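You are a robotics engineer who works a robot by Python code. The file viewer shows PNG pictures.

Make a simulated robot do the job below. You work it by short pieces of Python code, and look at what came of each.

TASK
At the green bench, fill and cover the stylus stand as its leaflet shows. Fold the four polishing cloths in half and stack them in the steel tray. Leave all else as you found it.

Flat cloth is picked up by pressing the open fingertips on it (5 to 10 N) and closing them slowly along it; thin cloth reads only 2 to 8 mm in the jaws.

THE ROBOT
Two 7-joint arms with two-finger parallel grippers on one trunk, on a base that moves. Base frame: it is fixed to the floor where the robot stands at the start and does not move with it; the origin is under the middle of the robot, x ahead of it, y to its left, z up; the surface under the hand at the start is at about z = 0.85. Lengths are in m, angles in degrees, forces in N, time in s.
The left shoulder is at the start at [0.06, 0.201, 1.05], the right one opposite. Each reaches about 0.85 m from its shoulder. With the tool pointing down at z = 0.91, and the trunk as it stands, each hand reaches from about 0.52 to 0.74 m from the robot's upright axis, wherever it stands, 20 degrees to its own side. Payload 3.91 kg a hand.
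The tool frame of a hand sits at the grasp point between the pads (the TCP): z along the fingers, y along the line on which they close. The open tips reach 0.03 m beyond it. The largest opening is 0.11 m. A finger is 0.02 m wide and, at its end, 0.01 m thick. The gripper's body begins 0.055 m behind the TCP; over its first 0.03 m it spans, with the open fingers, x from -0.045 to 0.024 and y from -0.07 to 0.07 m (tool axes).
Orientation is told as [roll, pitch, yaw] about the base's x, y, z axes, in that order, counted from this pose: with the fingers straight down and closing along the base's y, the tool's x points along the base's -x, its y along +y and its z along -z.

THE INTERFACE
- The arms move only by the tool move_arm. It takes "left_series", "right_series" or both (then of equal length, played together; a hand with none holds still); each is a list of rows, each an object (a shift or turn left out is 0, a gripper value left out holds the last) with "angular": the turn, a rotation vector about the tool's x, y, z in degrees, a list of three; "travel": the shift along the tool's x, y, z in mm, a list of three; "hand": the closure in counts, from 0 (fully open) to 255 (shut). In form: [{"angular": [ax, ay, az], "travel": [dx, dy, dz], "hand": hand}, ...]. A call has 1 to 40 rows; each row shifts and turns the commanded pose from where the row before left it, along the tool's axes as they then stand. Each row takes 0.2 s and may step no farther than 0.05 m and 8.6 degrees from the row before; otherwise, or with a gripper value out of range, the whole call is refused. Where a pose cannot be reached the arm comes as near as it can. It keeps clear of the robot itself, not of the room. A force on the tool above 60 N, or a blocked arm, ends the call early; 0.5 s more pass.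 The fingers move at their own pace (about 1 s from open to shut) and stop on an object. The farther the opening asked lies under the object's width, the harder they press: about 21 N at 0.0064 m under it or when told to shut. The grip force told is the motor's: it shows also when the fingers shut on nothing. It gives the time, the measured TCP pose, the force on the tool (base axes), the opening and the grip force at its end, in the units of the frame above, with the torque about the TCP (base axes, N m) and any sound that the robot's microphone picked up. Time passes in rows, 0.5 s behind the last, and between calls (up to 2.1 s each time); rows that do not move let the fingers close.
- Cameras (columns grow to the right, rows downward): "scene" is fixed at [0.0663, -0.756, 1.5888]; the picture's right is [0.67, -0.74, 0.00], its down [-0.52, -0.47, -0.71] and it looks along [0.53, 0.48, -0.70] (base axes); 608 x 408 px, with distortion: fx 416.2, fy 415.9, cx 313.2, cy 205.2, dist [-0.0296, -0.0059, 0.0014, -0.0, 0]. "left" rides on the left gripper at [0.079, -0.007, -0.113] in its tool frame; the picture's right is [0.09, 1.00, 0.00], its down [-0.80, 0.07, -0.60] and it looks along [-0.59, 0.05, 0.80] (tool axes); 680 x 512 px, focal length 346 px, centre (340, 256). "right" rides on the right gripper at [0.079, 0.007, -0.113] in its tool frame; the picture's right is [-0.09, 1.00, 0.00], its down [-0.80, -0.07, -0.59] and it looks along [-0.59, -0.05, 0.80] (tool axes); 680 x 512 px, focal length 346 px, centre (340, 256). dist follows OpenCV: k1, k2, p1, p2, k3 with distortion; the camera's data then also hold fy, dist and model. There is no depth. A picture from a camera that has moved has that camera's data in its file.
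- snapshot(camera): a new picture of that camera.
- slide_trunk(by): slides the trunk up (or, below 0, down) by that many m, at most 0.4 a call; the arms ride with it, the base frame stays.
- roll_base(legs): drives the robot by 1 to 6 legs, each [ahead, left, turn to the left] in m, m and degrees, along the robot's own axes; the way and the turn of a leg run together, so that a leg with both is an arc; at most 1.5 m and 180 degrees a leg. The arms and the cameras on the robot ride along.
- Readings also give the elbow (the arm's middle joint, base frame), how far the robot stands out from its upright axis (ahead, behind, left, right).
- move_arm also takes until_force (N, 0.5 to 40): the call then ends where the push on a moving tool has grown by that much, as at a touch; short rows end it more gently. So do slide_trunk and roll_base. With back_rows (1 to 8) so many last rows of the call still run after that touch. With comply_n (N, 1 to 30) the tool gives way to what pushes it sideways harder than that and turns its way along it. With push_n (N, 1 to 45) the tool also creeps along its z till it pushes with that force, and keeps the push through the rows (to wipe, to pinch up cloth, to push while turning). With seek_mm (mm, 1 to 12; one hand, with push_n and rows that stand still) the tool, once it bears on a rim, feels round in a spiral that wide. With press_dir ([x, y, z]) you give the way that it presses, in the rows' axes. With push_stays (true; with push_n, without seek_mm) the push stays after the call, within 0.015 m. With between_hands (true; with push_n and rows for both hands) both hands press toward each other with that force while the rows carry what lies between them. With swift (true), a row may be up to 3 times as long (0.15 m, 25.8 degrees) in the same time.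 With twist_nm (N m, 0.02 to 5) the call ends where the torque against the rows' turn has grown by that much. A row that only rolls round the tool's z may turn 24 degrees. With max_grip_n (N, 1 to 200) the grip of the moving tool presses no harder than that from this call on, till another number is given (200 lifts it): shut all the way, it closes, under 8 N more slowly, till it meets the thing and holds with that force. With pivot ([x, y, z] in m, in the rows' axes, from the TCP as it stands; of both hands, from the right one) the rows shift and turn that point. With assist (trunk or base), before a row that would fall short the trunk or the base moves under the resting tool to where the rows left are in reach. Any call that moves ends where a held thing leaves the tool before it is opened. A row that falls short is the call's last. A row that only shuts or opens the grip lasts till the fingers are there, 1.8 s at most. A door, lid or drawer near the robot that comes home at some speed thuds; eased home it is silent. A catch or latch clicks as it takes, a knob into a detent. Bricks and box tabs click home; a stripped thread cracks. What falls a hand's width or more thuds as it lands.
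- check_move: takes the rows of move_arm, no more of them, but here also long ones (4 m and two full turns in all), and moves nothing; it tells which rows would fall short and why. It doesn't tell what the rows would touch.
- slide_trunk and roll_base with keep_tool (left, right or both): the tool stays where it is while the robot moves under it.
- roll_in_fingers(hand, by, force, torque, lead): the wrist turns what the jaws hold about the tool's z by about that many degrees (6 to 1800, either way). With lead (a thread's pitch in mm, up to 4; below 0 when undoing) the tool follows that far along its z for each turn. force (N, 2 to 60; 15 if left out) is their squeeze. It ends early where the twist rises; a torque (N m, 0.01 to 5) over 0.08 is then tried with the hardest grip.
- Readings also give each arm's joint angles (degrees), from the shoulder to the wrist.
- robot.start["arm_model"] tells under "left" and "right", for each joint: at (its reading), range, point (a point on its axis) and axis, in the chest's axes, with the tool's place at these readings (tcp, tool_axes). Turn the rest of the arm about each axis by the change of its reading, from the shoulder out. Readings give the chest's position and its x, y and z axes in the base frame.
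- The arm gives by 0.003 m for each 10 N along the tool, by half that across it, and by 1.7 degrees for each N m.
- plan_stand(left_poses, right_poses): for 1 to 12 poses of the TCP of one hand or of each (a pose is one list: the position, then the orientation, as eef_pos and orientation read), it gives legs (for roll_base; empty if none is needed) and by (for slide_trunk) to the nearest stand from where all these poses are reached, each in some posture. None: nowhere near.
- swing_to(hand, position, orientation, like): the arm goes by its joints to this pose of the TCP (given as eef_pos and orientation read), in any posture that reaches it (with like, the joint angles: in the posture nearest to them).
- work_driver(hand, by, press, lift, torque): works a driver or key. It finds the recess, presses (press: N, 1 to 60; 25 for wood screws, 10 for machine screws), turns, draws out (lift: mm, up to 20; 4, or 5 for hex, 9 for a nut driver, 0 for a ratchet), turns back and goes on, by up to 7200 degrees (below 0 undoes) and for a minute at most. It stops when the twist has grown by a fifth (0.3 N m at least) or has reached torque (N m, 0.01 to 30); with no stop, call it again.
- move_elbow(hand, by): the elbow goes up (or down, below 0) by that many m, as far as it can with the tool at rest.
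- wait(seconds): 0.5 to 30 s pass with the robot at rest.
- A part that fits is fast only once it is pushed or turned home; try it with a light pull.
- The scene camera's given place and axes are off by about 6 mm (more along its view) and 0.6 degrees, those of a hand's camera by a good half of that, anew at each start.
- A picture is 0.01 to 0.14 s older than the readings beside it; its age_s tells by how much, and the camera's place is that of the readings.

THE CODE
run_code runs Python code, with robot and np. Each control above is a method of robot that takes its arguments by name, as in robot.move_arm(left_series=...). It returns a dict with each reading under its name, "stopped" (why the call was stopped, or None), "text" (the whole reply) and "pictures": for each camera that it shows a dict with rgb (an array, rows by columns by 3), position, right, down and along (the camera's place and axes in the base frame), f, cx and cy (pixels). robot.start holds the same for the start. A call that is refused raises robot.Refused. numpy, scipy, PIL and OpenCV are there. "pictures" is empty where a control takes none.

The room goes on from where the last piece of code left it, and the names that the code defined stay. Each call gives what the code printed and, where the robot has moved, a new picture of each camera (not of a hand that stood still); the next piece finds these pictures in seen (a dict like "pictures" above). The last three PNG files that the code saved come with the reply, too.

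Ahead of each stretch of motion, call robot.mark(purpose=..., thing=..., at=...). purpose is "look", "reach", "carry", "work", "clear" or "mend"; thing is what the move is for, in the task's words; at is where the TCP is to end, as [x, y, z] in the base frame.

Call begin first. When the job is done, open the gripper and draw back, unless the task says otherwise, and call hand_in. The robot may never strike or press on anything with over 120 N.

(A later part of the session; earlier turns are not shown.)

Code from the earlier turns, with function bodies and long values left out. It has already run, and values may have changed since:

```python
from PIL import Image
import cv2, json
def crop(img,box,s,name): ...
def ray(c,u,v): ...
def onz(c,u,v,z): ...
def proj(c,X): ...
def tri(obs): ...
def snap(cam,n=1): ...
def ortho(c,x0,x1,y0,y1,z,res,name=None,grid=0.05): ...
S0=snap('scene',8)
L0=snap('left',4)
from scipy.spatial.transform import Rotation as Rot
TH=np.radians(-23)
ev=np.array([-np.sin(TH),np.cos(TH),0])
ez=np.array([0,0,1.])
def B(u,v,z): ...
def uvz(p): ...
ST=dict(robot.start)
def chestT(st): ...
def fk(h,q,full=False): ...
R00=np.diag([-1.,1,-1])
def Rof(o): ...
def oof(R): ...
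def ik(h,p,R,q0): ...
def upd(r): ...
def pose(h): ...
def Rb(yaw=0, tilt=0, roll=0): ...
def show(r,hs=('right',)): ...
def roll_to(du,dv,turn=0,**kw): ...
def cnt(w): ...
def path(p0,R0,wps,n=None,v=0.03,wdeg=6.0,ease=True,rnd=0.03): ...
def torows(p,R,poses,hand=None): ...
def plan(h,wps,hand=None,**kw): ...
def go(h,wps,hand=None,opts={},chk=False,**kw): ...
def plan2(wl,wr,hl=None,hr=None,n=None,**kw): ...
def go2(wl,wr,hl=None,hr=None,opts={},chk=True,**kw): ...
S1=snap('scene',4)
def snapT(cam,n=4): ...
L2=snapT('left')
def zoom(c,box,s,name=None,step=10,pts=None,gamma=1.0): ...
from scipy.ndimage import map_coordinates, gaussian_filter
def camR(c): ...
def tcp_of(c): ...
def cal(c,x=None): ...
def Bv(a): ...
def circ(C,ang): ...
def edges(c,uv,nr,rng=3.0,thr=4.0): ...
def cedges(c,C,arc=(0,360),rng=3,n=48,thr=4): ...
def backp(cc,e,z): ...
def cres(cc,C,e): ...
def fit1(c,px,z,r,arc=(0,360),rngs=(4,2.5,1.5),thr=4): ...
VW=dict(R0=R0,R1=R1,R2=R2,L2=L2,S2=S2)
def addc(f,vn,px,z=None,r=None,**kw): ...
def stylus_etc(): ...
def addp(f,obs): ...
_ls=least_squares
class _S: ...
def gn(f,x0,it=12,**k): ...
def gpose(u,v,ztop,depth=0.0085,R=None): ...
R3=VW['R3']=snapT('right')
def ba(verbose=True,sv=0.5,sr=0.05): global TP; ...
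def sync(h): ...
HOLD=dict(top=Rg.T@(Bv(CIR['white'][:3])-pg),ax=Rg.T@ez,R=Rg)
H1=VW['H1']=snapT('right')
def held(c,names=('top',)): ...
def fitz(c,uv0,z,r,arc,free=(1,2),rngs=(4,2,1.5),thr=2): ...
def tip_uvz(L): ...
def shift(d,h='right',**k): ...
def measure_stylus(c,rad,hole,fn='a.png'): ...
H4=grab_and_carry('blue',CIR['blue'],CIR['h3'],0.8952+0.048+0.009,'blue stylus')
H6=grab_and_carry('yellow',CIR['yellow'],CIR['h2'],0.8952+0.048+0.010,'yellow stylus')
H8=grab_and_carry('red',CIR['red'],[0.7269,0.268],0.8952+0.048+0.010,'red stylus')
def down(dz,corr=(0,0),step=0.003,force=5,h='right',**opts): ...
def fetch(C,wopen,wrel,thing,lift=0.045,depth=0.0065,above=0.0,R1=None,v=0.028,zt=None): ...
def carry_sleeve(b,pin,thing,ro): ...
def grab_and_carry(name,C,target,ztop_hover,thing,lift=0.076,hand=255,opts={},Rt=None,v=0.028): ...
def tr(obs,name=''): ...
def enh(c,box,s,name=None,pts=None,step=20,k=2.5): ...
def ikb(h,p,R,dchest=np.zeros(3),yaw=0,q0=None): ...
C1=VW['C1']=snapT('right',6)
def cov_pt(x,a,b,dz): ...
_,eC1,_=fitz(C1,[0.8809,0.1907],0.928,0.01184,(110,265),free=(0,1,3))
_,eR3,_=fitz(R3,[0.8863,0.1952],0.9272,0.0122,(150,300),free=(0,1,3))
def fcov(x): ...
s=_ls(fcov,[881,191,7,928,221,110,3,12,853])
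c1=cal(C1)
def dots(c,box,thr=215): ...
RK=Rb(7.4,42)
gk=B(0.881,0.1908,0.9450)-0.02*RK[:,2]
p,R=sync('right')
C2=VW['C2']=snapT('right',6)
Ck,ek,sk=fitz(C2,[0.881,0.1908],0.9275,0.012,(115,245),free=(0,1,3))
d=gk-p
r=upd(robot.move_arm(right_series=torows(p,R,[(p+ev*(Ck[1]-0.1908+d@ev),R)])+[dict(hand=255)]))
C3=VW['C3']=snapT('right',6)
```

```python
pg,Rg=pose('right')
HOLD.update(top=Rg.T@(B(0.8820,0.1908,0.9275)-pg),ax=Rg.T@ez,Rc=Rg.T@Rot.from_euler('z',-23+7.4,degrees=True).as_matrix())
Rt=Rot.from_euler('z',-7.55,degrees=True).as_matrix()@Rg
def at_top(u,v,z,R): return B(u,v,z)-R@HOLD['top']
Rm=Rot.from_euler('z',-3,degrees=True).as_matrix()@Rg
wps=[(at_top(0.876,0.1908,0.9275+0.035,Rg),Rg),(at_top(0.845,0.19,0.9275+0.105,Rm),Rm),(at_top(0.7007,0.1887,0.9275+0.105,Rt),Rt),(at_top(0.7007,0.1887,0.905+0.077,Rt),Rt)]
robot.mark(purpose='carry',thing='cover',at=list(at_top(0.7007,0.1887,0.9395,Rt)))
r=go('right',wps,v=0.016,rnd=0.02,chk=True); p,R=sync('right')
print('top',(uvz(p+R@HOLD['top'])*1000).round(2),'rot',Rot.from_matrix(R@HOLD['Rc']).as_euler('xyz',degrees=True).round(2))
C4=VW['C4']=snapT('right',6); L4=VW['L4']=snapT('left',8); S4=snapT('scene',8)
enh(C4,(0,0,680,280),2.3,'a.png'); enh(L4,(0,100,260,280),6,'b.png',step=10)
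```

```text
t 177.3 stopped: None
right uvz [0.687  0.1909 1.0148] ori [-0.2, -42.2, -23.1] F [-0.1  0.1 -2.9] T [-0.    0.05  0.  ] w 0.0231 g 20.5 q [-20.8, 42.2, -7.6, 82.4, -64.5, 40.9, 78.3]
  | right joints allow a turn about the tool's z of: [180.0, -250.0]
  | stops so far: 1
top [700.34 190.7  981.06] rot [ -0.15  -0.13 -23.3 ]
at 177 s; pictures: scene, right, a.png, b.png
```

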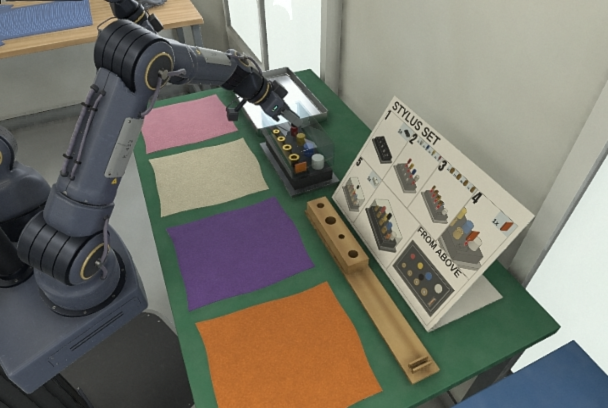

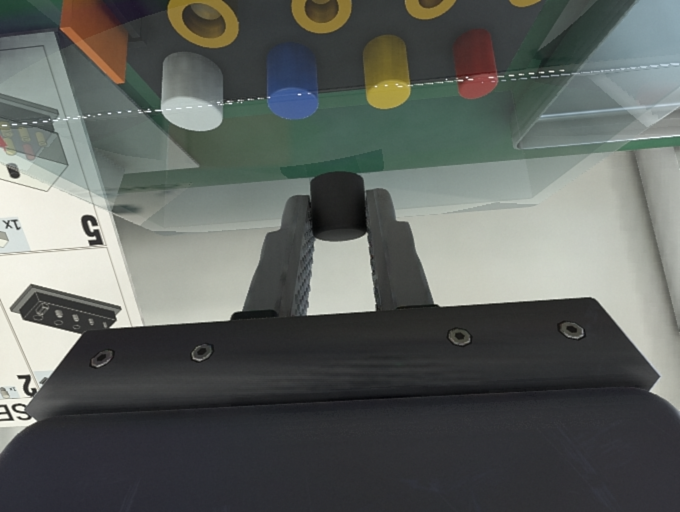

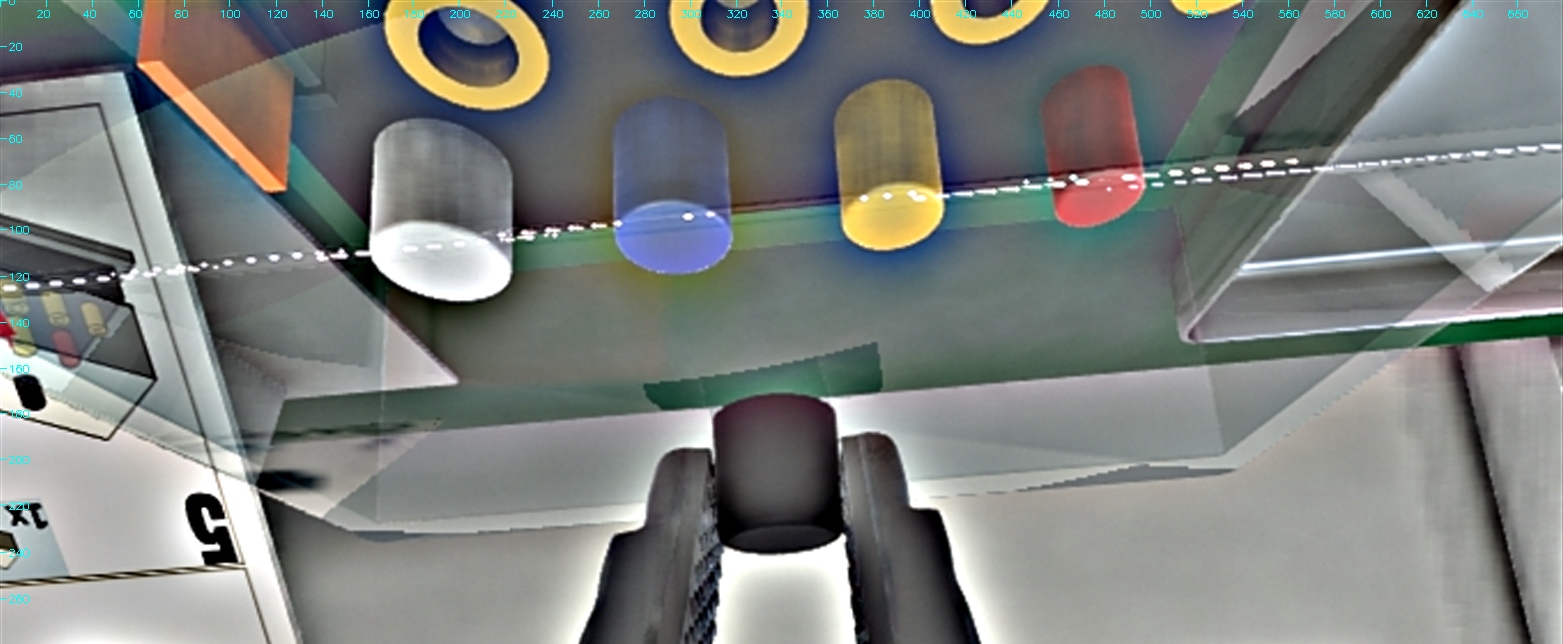

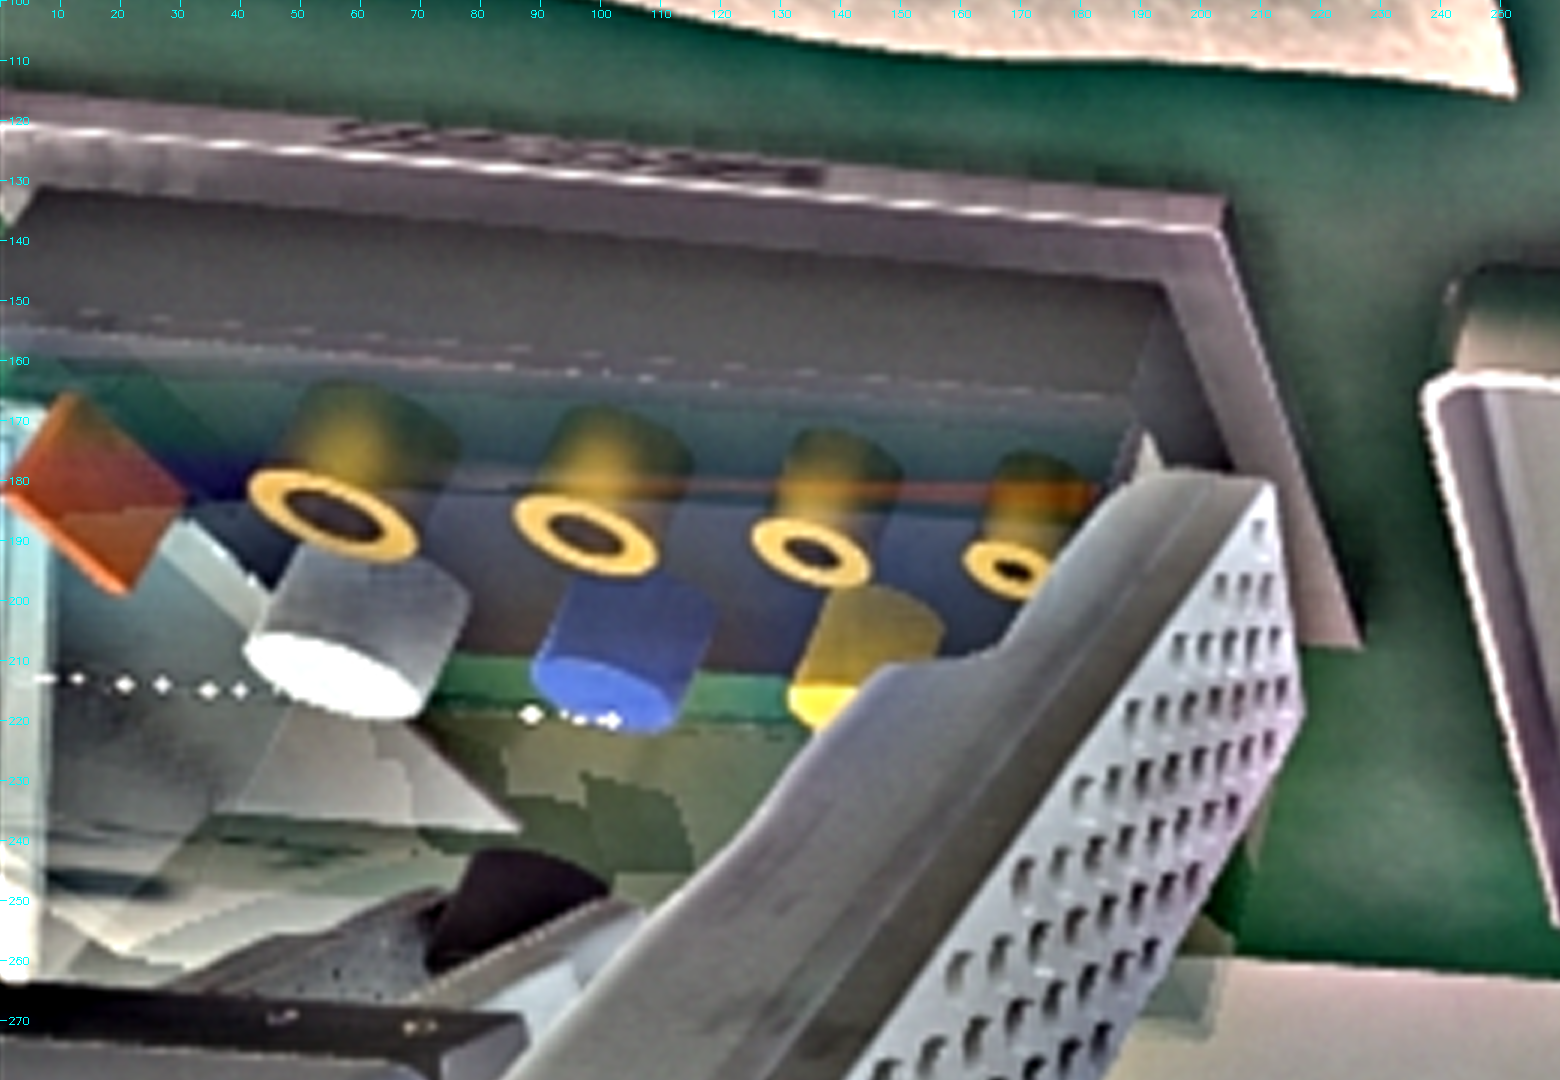

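```python
c4=cal(C4)
blk=Bv(np.array([[0.7548,0.0789,0.8948],[0.7555,0.2984,0.8948],[0.6463,0.0789,0.8948],[0.6465,0.2985,0.8948]]))
pts=np.vstack([proj(c4,blk)]+[proj(c4,Bv(np.linspace([0.7548,0.0789,0.8948],[0.7555,0.2984,0.8948],30)))]+[proj(c4,Bv(np.linspace([0.7555,0.2984,0.8948],[0.6465,0.2985,0.8948],20)))]+[proj(c4,Bv(np.linspace([0.7548,0.0789,0.8948],[0.6463,0.0789,0.8948],20)))])
a=np.hstack([enh(C4,(120,60,280,150),5,step=10,pts=pts,k=4),enh(C4,(400,40,560,130),5,step=10,pts=pts,k=4)])
b=np.hstack([enh(C3,(120,60,280,150),5,step=10,k=4),enh(C3,(400,40,560,130),5,step=10,k=4)])
Image.fromarray(np.vstack([a,b])).save('a.png')
print('C3 far bottom',backp(cal(C3),[(168.5,122),(512,89.5)],0.8505)*1000)
print('C1 far bottom',backp(cal(C1),[(188,109.5),(490,79.3)],0.8505)*1000)
print('C4 far bottom',backp(c4,[(167,123.5),(511,90.5)],0.9041)*1000)
print('C3 far top',backp(cal(C3),[(165,226.5),(531.5,197)],0.924)*1000)
print('C4 far top',backp(c4,[(163.7,227),(530.5,197.3)],0.9776)*1000)
for f,c0 in dict(white=(0.7265,0.1105,0.9222,0.016),yellow=(0.7268,0.2205,0.9222,0.012),red=(0.727,0.2686,0.9222,0.01)).items():
    C,e,sd=fitz(C4,c0,c0[2],c0[3],(-80,80),free=(0,1)); print(f,((C-c0)*1000).round(2),round(sd,2))
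```

```text
C3 far bottom [[951.49747559  87.99029243 850.5       ]
 [923.55337332 309.88377885 850.5       ]]
C1 far bottom [[952.24286545  86.73108944 850.5       ]
 [922.76872359 309.49325813 850.5       ]]
C4 far bottom [[757.59035267  77.12328575 904.1       ]
 [758.29634029 302.54863051 904.1       ]]
C3 far top [[947.2006062   90.11447103 924.        ]
 [919.96317114 307.11867546 924.        ]]
C4 far top [[753.28168015  80.27984212 977.6       ]
 [753.35524975 300.17570268 977.6       ]]
white [-0.93  0.25  0.    0.  ] 0.2
yellow [-1.63  0.33  0.    0.  ] 0.19
red [-1.25  0.43  0.    0.  ] 0.16
at 177 s; pictures: a.png
```

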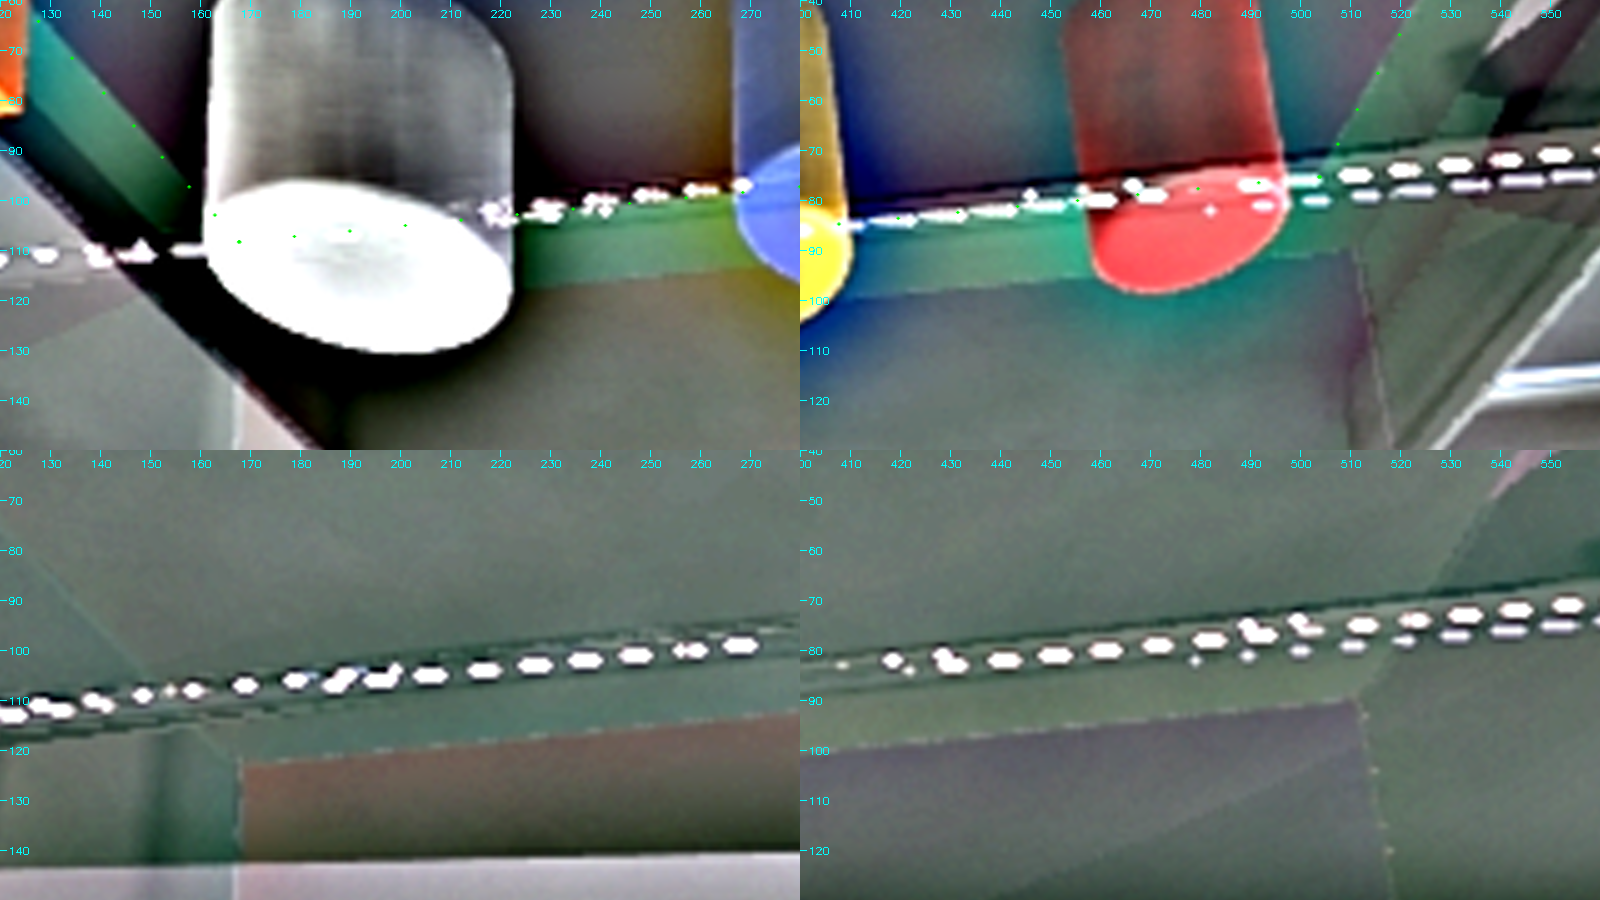

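```python
r=down(0.046,(-0.0003,-0.0009),force=7,step=0.0035)
p,R=pose('right'); print('cover bottom',(uvz(p+R@HOLD['top'])*1000).round(2)-[0,0,77.2],'rot',Rot.from_matrix(R@HOLD['Rc']).as_euler('xyz',degrees=True).round(2))
L5=snapT('left',8); enh(L5,(0,100,260,280),6,'b.png',step=10)
```

```text
t 180.8 stopped: stopped in row 14 (right hand): the force on the tool changed by as much as was asked; the commanded pose now lies on the row's line, as far along as the tool got
right uvz [0.6865 0.1906 0.9734] ori [-0.1, -42.3, -23.1] F [ 1.  -0.1 -3.6] T [ 0.04 -0.1   0.03] w 0.0231 g 20.8 q [-21.4, 45.8, -11.0, 84.8, -68.9, 35.8, 85.6]
  | right joints allow a turn about the tool's z of: [180.0, -260.0]
  | stops so far: 1
  | stopped in row 14 (right hand): the force on the tool changed by as much as was asked; the commanded pose now lies on the row's line, as far along as the tool got
cover bottom [700.42 190.26 862.89] rot [ -0.18  -0.3  -23.31]
at 181 s; pictures: scene, right, b.png
```

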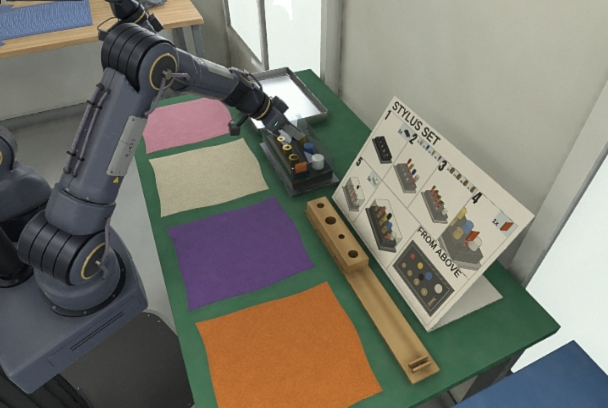

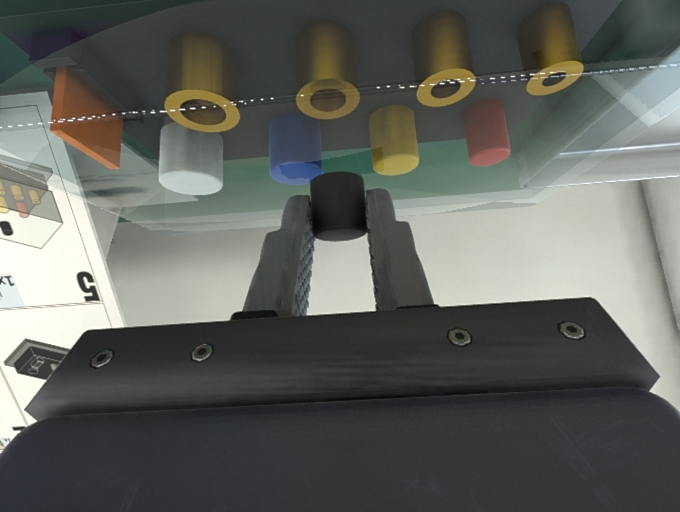

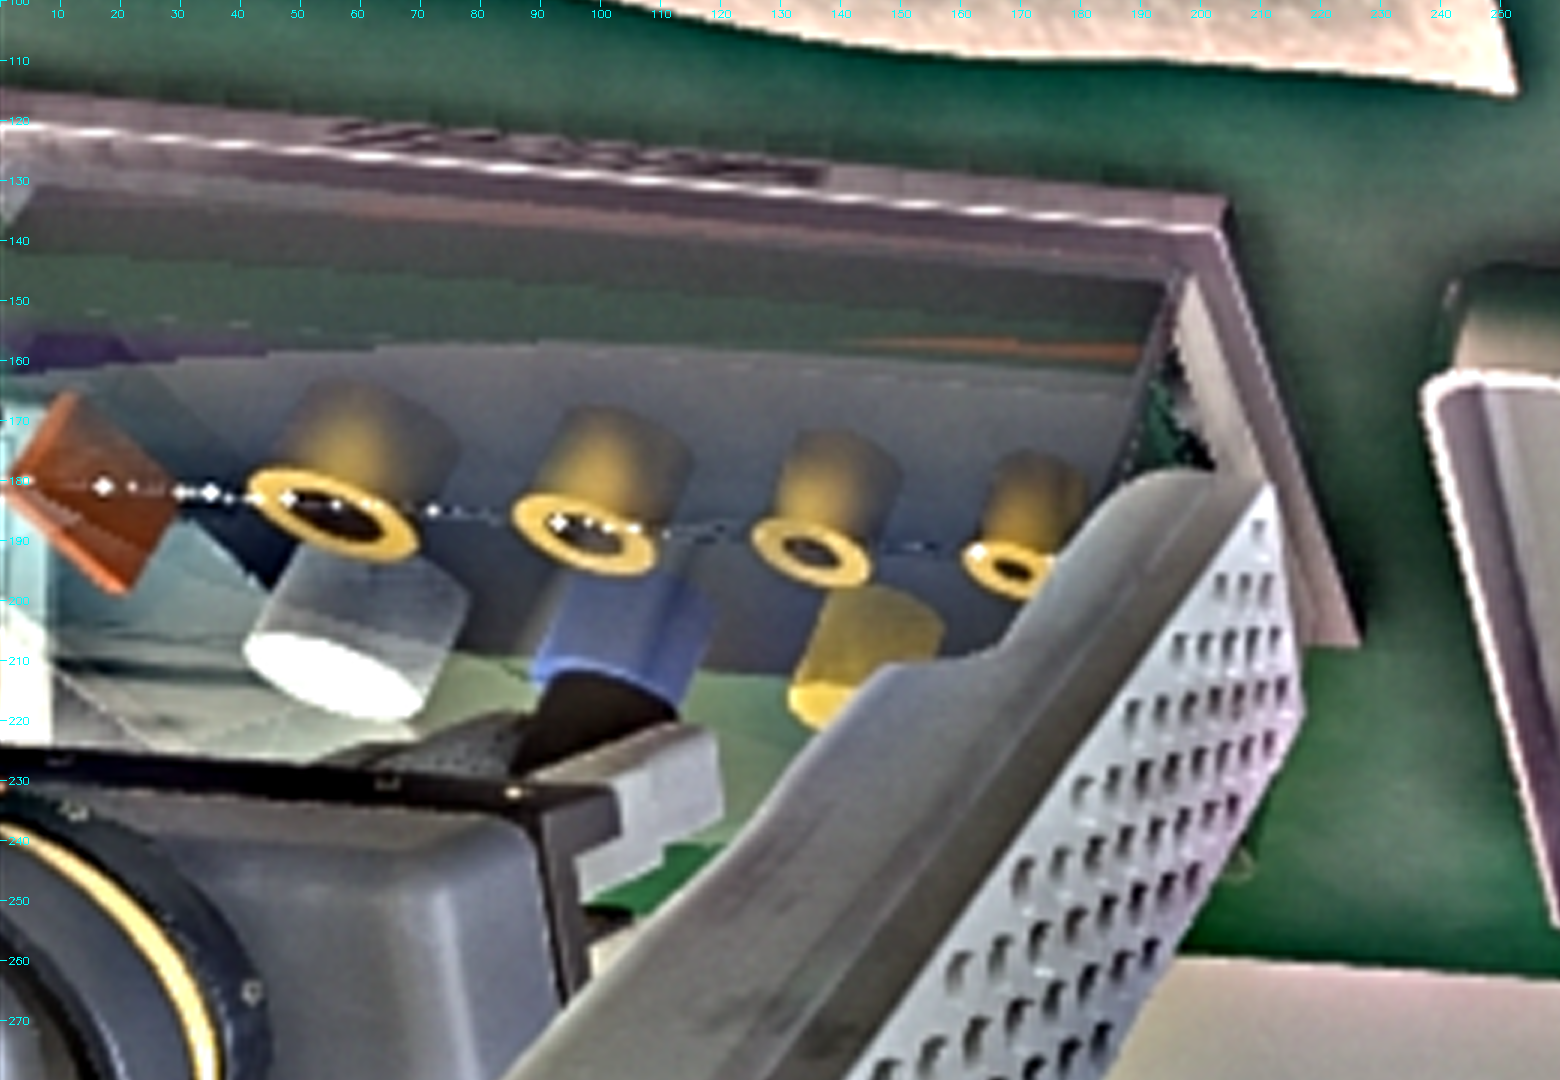

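```python
def orthoB(c,u0,u1,v0,v1,z,res,name=None,grid=0.05,raw=False):
    us=np.arange(u1,u0,-res); vs=np.arange(v1,v0,-res); U,V=np.meshgrid(us,vs,indexing='ij')
    X=Bv(np.stack([U,V,np.full_like(U,z)],-1)); cc=cal(c); uv=proj(cc,X).astype(np.float32)
    uv[((X-cc['position'])@cc['along'])<0.02]=-10
    im=cv2.remap(c['rgb'],uv[...,0],uv[...,1],cv2.INTER_CUBIC)
    if raw: return im,us,vs
    for gx in np.arange(np.ceil(u0/grid)*grid,u1,grid):
        r=int(round((u1-gx)/res)); cv2.putText(im,'%.2f'%gx,(0,r+4),0,0.4,(255,255,0),1)
        for gy in np.arange(np.ceil(v0/grid)*grid,v1,grid):
            cv2.drawMarker(im,(int(round((v1-gy)/res)),r),(0,255,255),cv2.MARKER_CROSS,5,1)
    for gy in np.arange(np.ceil(v0/grid)*grid,v1,grid):
        cv2.putText(im,'%.2f'%gy,(int(round((v1-gy)/res))-15,12),0,0.35,(255,255,0),1)
    if name: Image.fromarray(im).save(name)
    return im
S5=snapT('scene',6)
orthoB(S5,0.25,1.0,-0.55,0.75,0.852,0.0008,'a.png')
orthoB(S1,0.25,0.7,-0.55,0.75,0.852,0.0008,'b.png')
orthoB(L2,0.45,1.0,0.25,0.8,0.88,0.0006,'c.png')
```

```text
at 181 s; pictures: a.png, b.png, c.png
```

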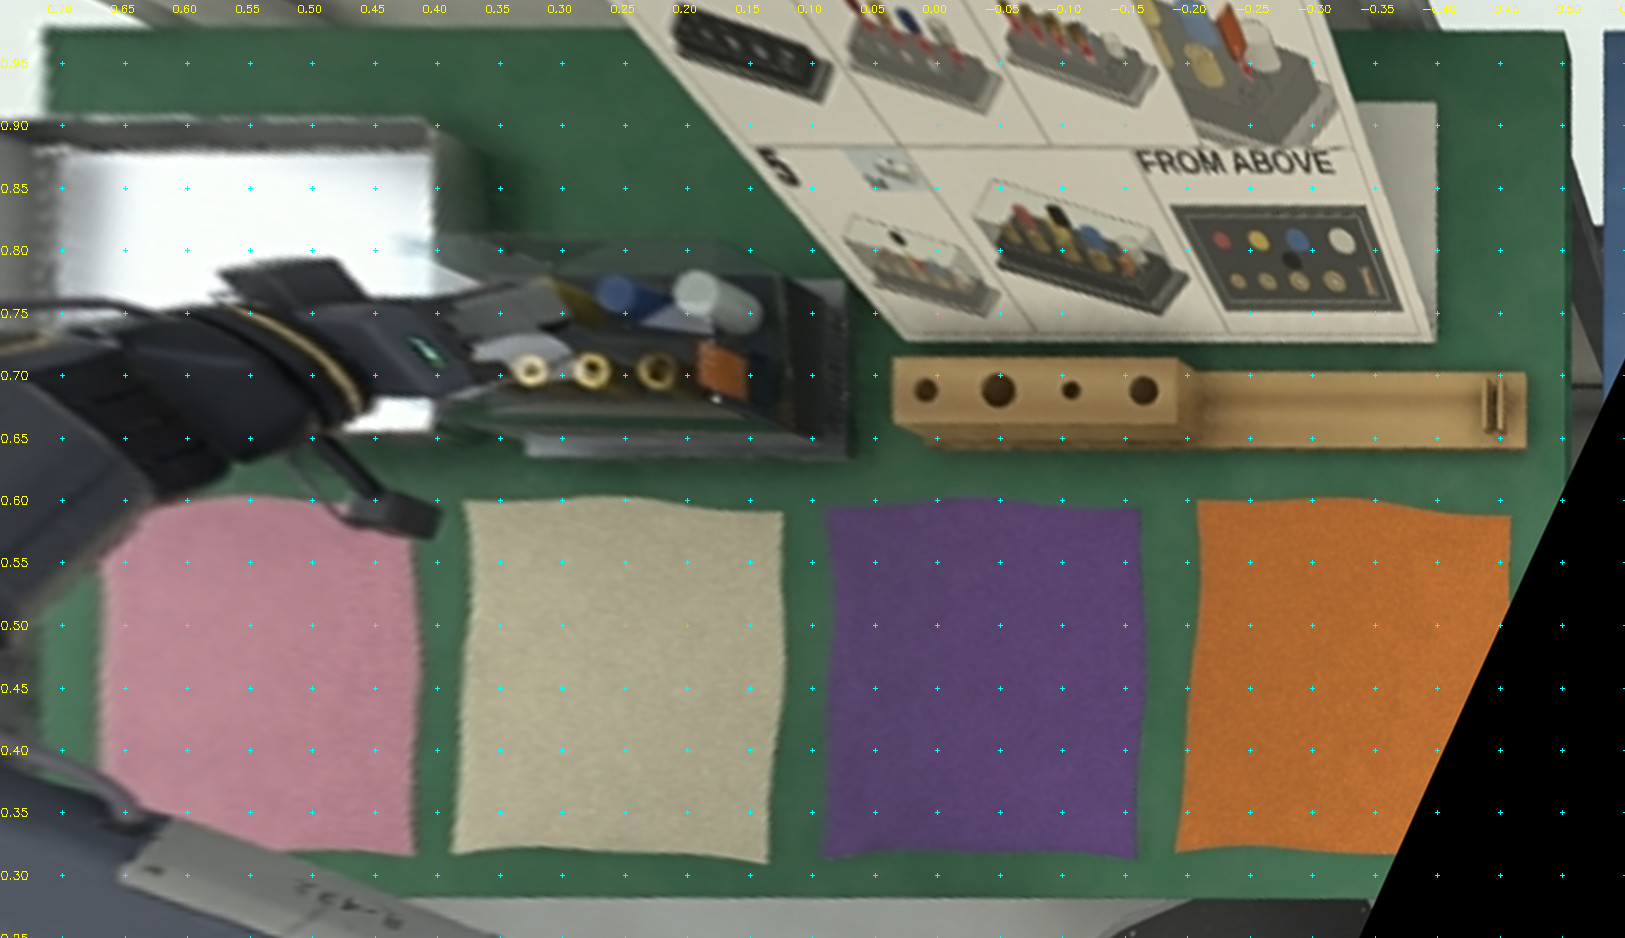

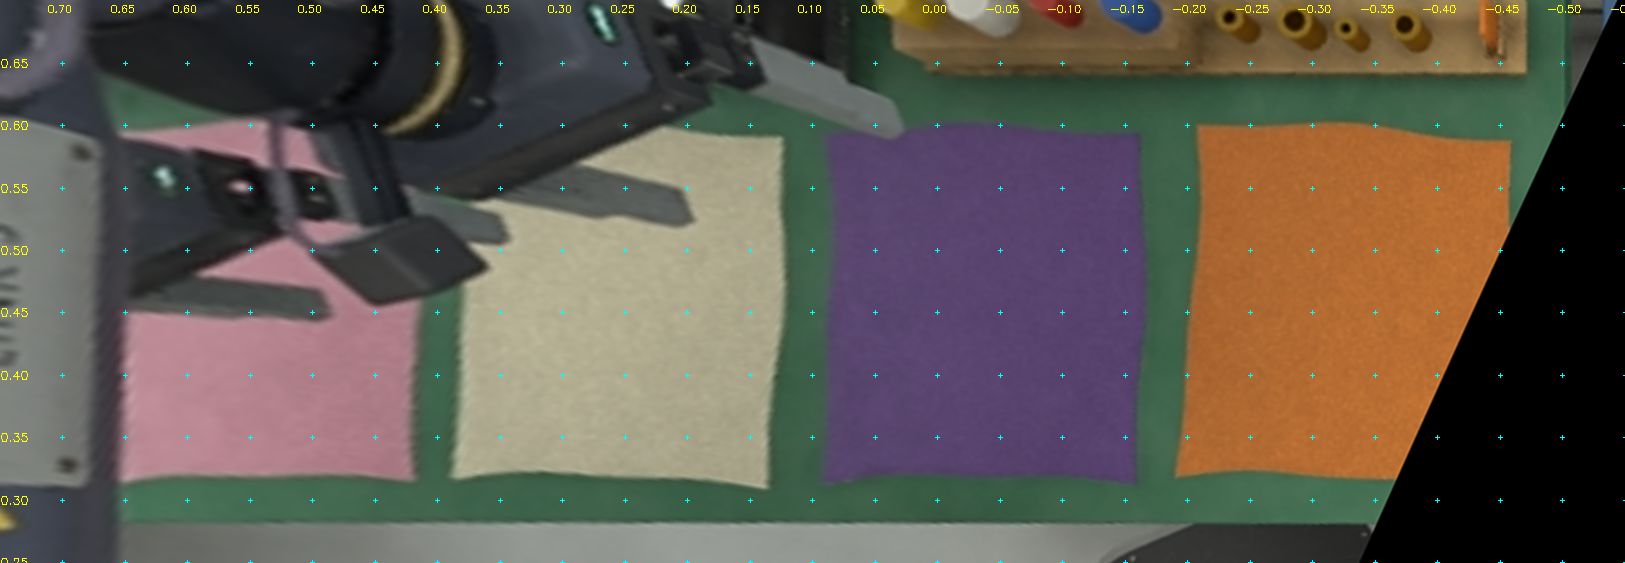

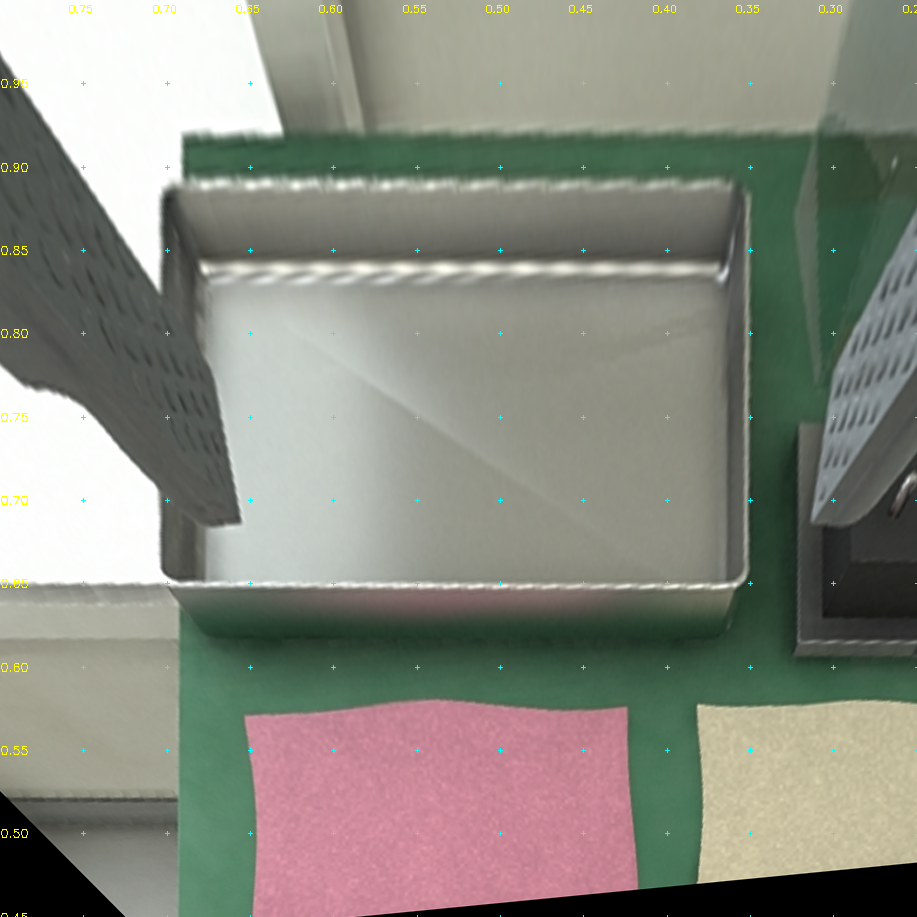

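```python
a=np.hstack([zoom(S0,(100,300,200,408),7,gamma=0.7),zoom(S1,(100,300,200,408),7,gamma=0.7)]); Image.fromarray(a).save('a.png')
enh(L0,(250,0,680,330),3.5,'b.png',k=1.5)
def Rc(h,tilt=0,yaw=0,head=None):
    # jaws close along u, camera on the outer side; tilt>0: fingers point away from the robot
    head=np.degrees(TH) if head is None else head
    return (Rot.from_euler('z',head+yaw,degrees=True)*Rot.from_euler('y',-tilt,degrees=True)*Rot.from_euler('z',-90 if h=='left' else 90,degrees=True)).as_matrix()@R00
for h,sg in (('left',1),('right',-1)):
    q=np.array([0,25,0,110,0,45,0.])
    for x,z,t in ((0.40,1.03,0),(0.40,0.88,0),(0.45,1.08,10),(0.76,1.04,30),(0.76,1.0,30),(0.64,0.89,30),(0.79,1.04,33)):
        q,e=ik(h,np.array([x,sg*0.097,z-1.05]),Rc(h,t,head=0),q); print(h,x,z,t,q.round(0),round(e,1))
```

```text
left 0.4 1.03 0 [-14.  22.  15. 104. -25.  67. -50.] 0.0
left 0.4 0.88 0 [-12.  38.   7. 113. -36.  42. -42.] 0.0
left 0.45 1.08 10 [-17.  21.  13.  95. -29.  68. -51.] 0.0
left 0.76 1.04 30 [-13.  66.   8.  28. -36.  64. -71.] 0.0
left 0.76 1.0 30 [-11.  66.   8.  34. -37.  58. -69.] 0.0
left 0.64 0.89 30 [-18.  54. -10.  82. -43.  25. -44.] 0.0
left 0.79 1.04 33 [-14.  77.   4.   5. -30.  70. -79.] 0.0
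right 0.4 1.03 0 [-13.  22.  15. 104. -25.  67. -50.] 0.0
right 0.4 0.88 0 [-12.  38.   7. 113. -36.  42. -42.] 0.0
right 0.45 1.08 10 [-16.  21.  13.  96. -29.  68. -51.] 0.0
right 0.76 1.04 30 [-12.  66.   8.  28. -36.  64. -71.] 0.0
right 0.76 1.0 30 [-11.  66.   8.  34. -37.  57. -69.] 0.0
right 0.64 0.89 30 [-18.  54. -10.  82. -43.  24. -45.] 0.0
right 0.79 1.04 33 [-14.  76.   4.   7. -30.  69. -78.] 0.0
at 181 s; pictures: a.png, b.png
```

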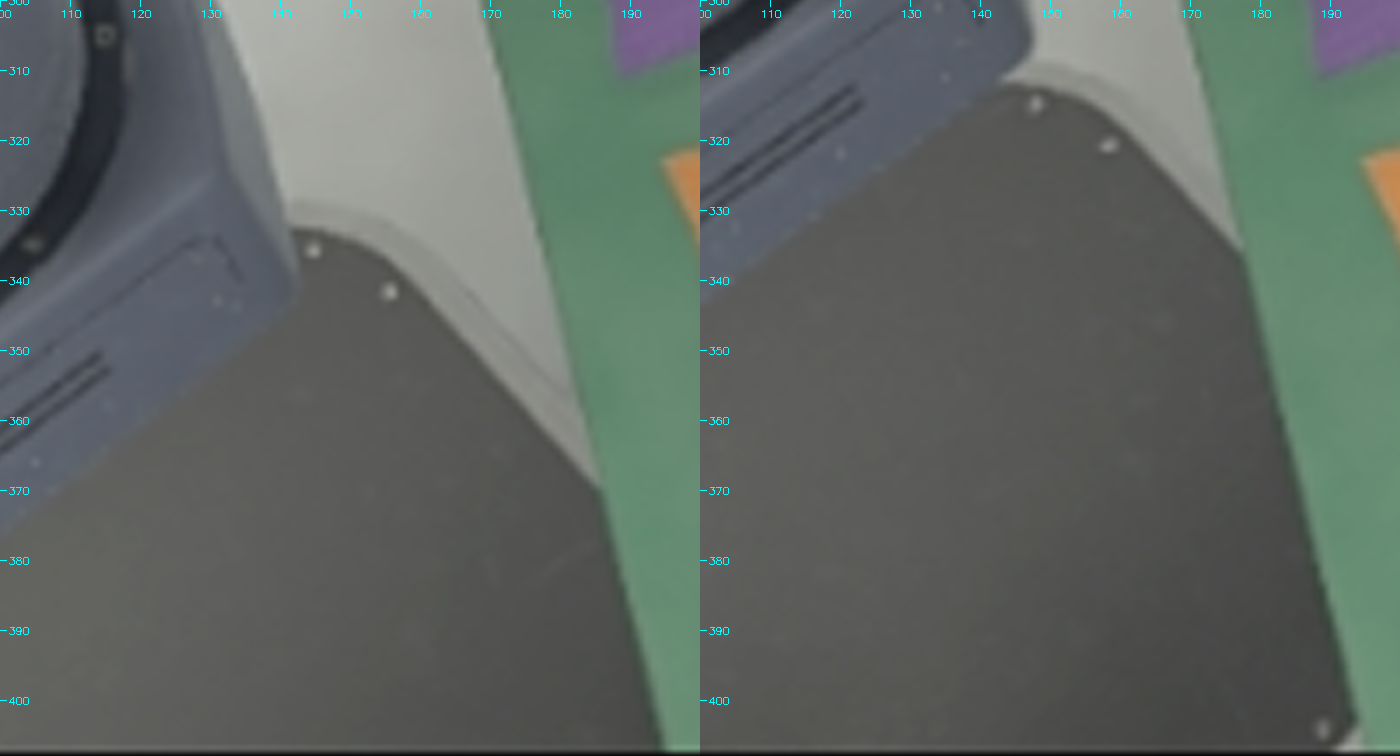

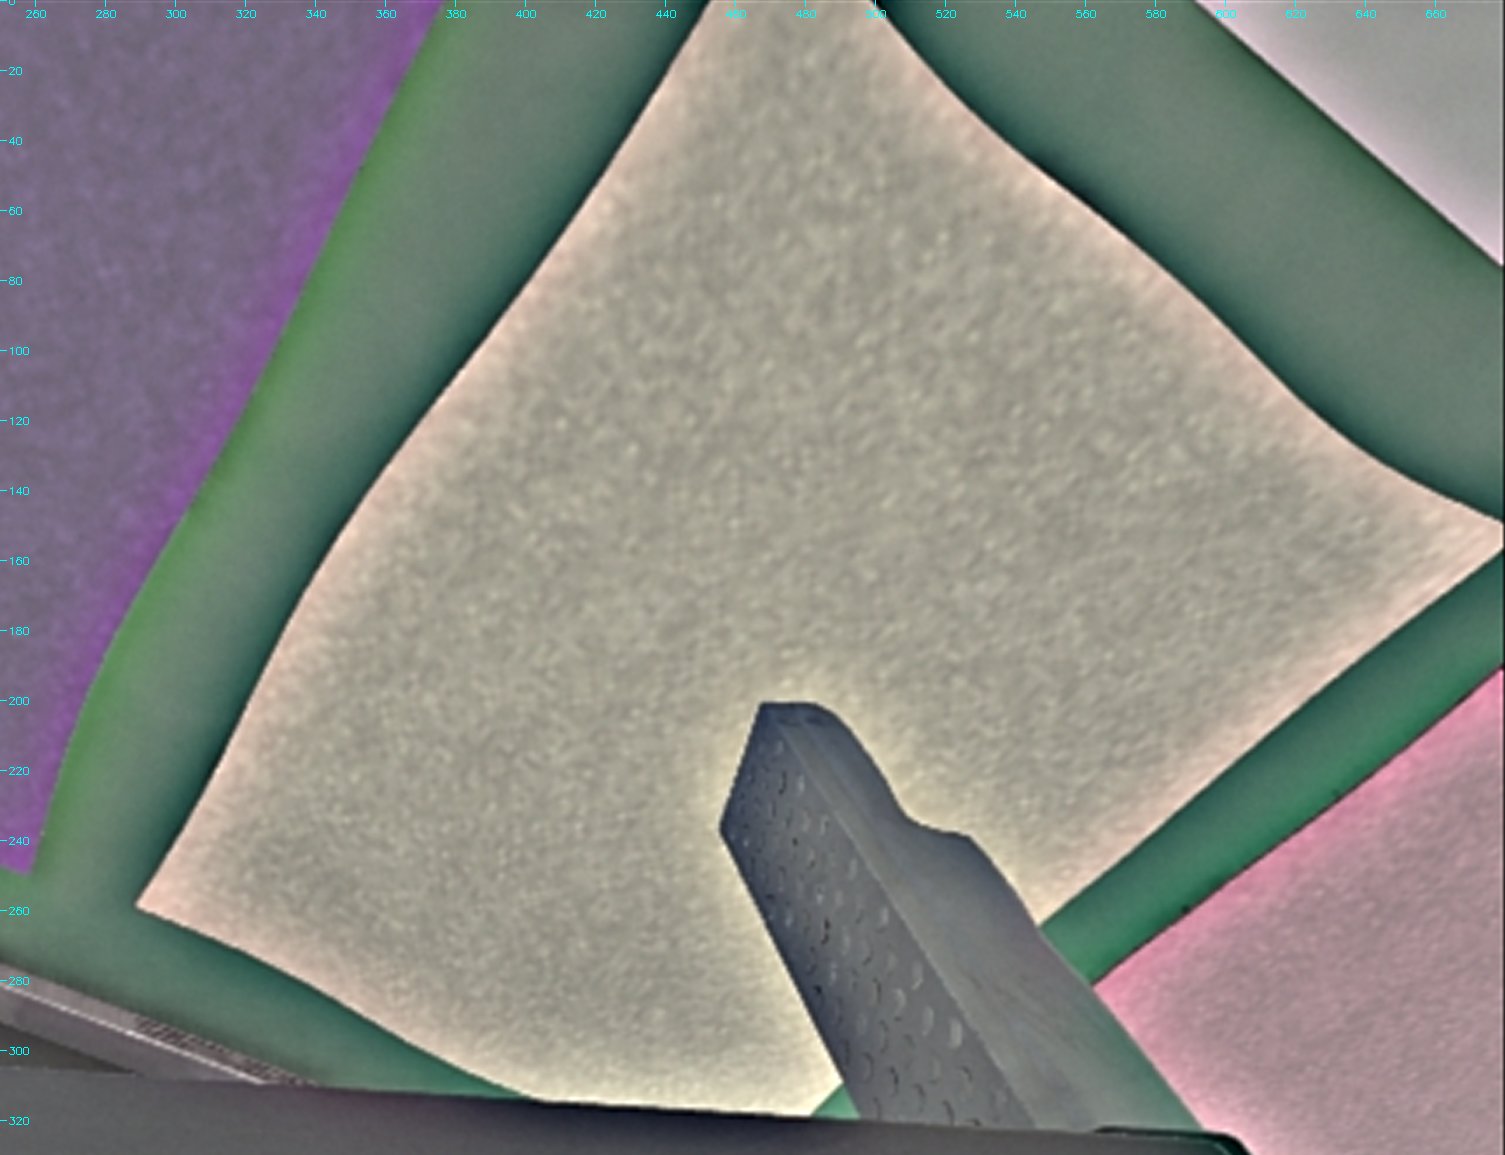

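```python
s0=cal(S0); s1=dict(cal(S1)); s1['position']=s1['position']-np.array([0.0528,0.064,0])
for a,b in (((144.6,335.5),(148,314.7)),((155.6,341.5),(158.3,320.6))):
    X,e=tri([(s0,*a),(s1,*b)]); print(X.round(3),e)
z=X[2]
for p in [(189,404),(194,402),(177,337),(163,321),(143,312),(176,333),(155,310.5)]: print(p,onz(s1,*p,z).round(3))
for a,b in (((131,343),(135,311)),((128.8,334),(134,301))):
    X,e=tri([(s0,*a),(s1,*b)]); print(X.round(3),e)
X,e=tri([(s0,142.5,341.5),(s1,147.5,306)]); print('chest corner',X.round(3),e)
```

```text
[0.197 0.154 0.263] [array([0.1, 0. ]), array([-0.1, -0. ])]
[0.213 0.123 0.238] [array([-0., -0.]), array([0., 0.])]
(189, 404) [ 0.113 -0.203  0.238]
(194, 402) [ 0.127 -0.21   0.238]
(177, 337) [0.221 0.018 0.238]
(163, 321) [0.224 0.109 0.238]
(143, 312) [0.194 0.196 0.238]
(176, 333) [0.228 0.033 0.238]
(155, 310.5) [0.228 0.168 0.238]
[ 0.117 -0.153  0.722] [array([-0.9, -0. ]), array([0.8, 0. ])]
[ 0.122 -0.17   0.777] [array([-0.5, -0. ]), array([0.4, 0. ])]
chest corner [ 0.129 -0.234  0.817] [array([-0.3, -0. ]), array([0.3, 0. ])]
at 181 s; pictures: none, as the robot has not moved
```

```python
p,R=pose('right')
robot.mark(purpose='carry',thing='cover',at=list(p-0.002*ez))
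r=upd(robot.move_arm(right_series=torows(p,R,[(p-0.002*ez,R)]))); show(r)
robot.mark(purpose='clear',thing='cover',at=list(p-0.05*R[:,2]))
r=upd(robot.move_arm(right_series=[dict(hand=cnt(0.05))])); show(r)
sync('right'); sync('left')
cR,cp=chestT(ST); HY=0.097
def ready(h,x=0.40,z=1.0):
    return np.array([cp[0]+x,cp[1]+(HY if h=='left' else -HY),z]),Rc(h,0,head=0)
p,R=pose('right')
a=plan2([ready('left')],[(p-0.055*R[:,2],R),ready('right')],cnt(0.05),cnt(0.05),v=0.025,wdeg=6.2)
print(len(a['left_series']),robot.check_move(**a)['text'])
```

```text
t 181.2 stopped: None
right uvz [0.6864 0.1903 0.9732] ori [0.0, -42.4, -23.2] F [ 1.7  0.2 -0.5] T [ 0.04 -0.06  0.06] w 0.0231 g 20.6 q [-21.5, 45.8, -11.1, 85.0, -69.1, 35.7, 85.8]
  | right joints allow a turn about the tool's z of: [180.0, -260.0]
  | stops so far: 1
t 182.2 stopped: None
right uvz [0.6854 0.1896 0.9713] ori [-0.1, -42.3, -23.1] F [-0.   0.1 -0.1] T [-0.01 -0.02 -0.01] w 0.0502 g 0.0 q [-21.5, 45.9, -11.3, 85.2, -69.3, 35.5, 86.1]
  | right joints allow a turn about the tool's z of: [180.0, -260.0]
  | stops so far: 1
29 every row is in reach
at 182 s; pictures: scene, right
```

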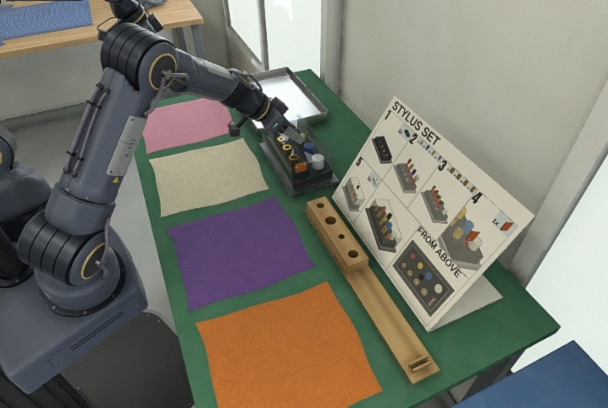

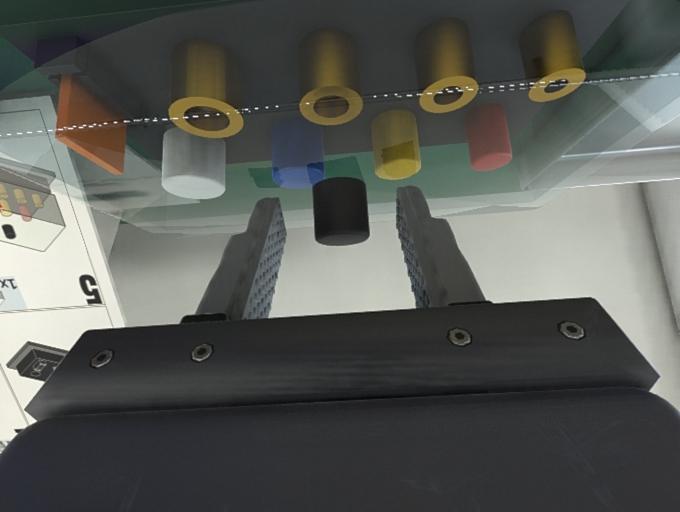

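```python
robot.mark(purpose='reach',thing='pink cloth',at=list(B(0.458,0.446,0.882)))
r=upd(robot.move_arm(**a)); show(r,('left','right'))
RA=snapT('right'); LA=snapT('left')
def base_now():
    cR,cp=chestT(ST); hd=np.arctan2(cR[1,0],cR[0,0]); return uvz(cp)[:2]-np.array([0.0015*np.cos(hd-TH)+0.0012*np.sin(hd-TH),0.0015*np.sin(hd-TH)-0.0012*np.cos(hd-TH)]),hd
def roll_abs(u,v,head=None,**kw):
    b,hd=base_now(); th=0 if head is None else np.radians(head)-hd
    d=B(u-b[0],v-b[1],0); loc=np.array([d[0]*np.cos(hd)+d[1]*np.sin(hd),-d[0]*np.sin(hd)+d[1]*np.cos(hd)])
    if abs(th)>1e-4:
        V=np.array([[np.sin(th),-(1-np.cos(th))],[1-np.cos(th),np.sin(th)]])/th; loc=np.linalg.solve(V,loc)
    r=upd(robot.roll_base(legs=[[float(loc[0]),float(loc[1]),float(np.degrees(th))]],**kw)); show(r,('left','right')); b,hd=base_now(); print('base',b.round(4),np.degrees(hd).round(2)); return r
print(base_now())
r=roll_abs(0.052,0.535,-23.1)
```

```text
t 188.5 stopped: None
left uvz [0.3558 0.3259 0.9995] ori [0.2, 0.2, -89.8] F [ 0.5 -0.2  0.2] T [-0.02  0.01 -0.08] w 0.0498 g 0.1 q [-21.5, 23.3, 3.2, 107.1, -22.9, 60.1, -52.0]
right uvz [0.4329 0.1477 1.0012] ori [0.0, 0.0, 90.0] F [ 0.3  0.2 -0.6] T [-0.04  0.05 -0.01] w 0.0502 g 0.1 q [-1.2, 25.8, 28.8, 106.6, -33.1, 65.0, -43.3]
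  | left joints allow a turn about the tool's z of: [130.0, -300.0]
  | right joints allow a turn about the tool's z of: [300.0, -160.0]
  | stops so far: 1
(array([0.02344221, 0.08067269]), np.float64(0.0))
t 195.7 stopped: stopped in leg 1: the robot was blocked (the scanner: something stands in the base's way); the commanded pose is now the measured one
left uvz [0.4517 0.6134 0.9997] ori [0.2, 0.2, -112.4] F [ 0.4 -0.5  0.3] T [ 0.01  0.   -0.08] w 0.0498 g 0.1 q [-21.5, 23.3, 3.2, 107.1, -22.9, 60.1, -52.0]
right uvz [0.4546 0.4191 1.0012] ori [0.0, 0.0, 67.4] F [ 0.1  0.  -0.5] T [0.01 0.01 0.  ] w 0.0502 g 0.0 q [-1.2, 25.8, 28.7, 106.6, -33.1, 65.0, -43.3]
  | stops so far: 2
  | stopped in leg 1: the robot was blocked (the scanner: something stands in the base's way); the commanded pose is now the measured one
base [0.0507 0.5146] -22.58
at 196 s; pictures: scene, right, left
```

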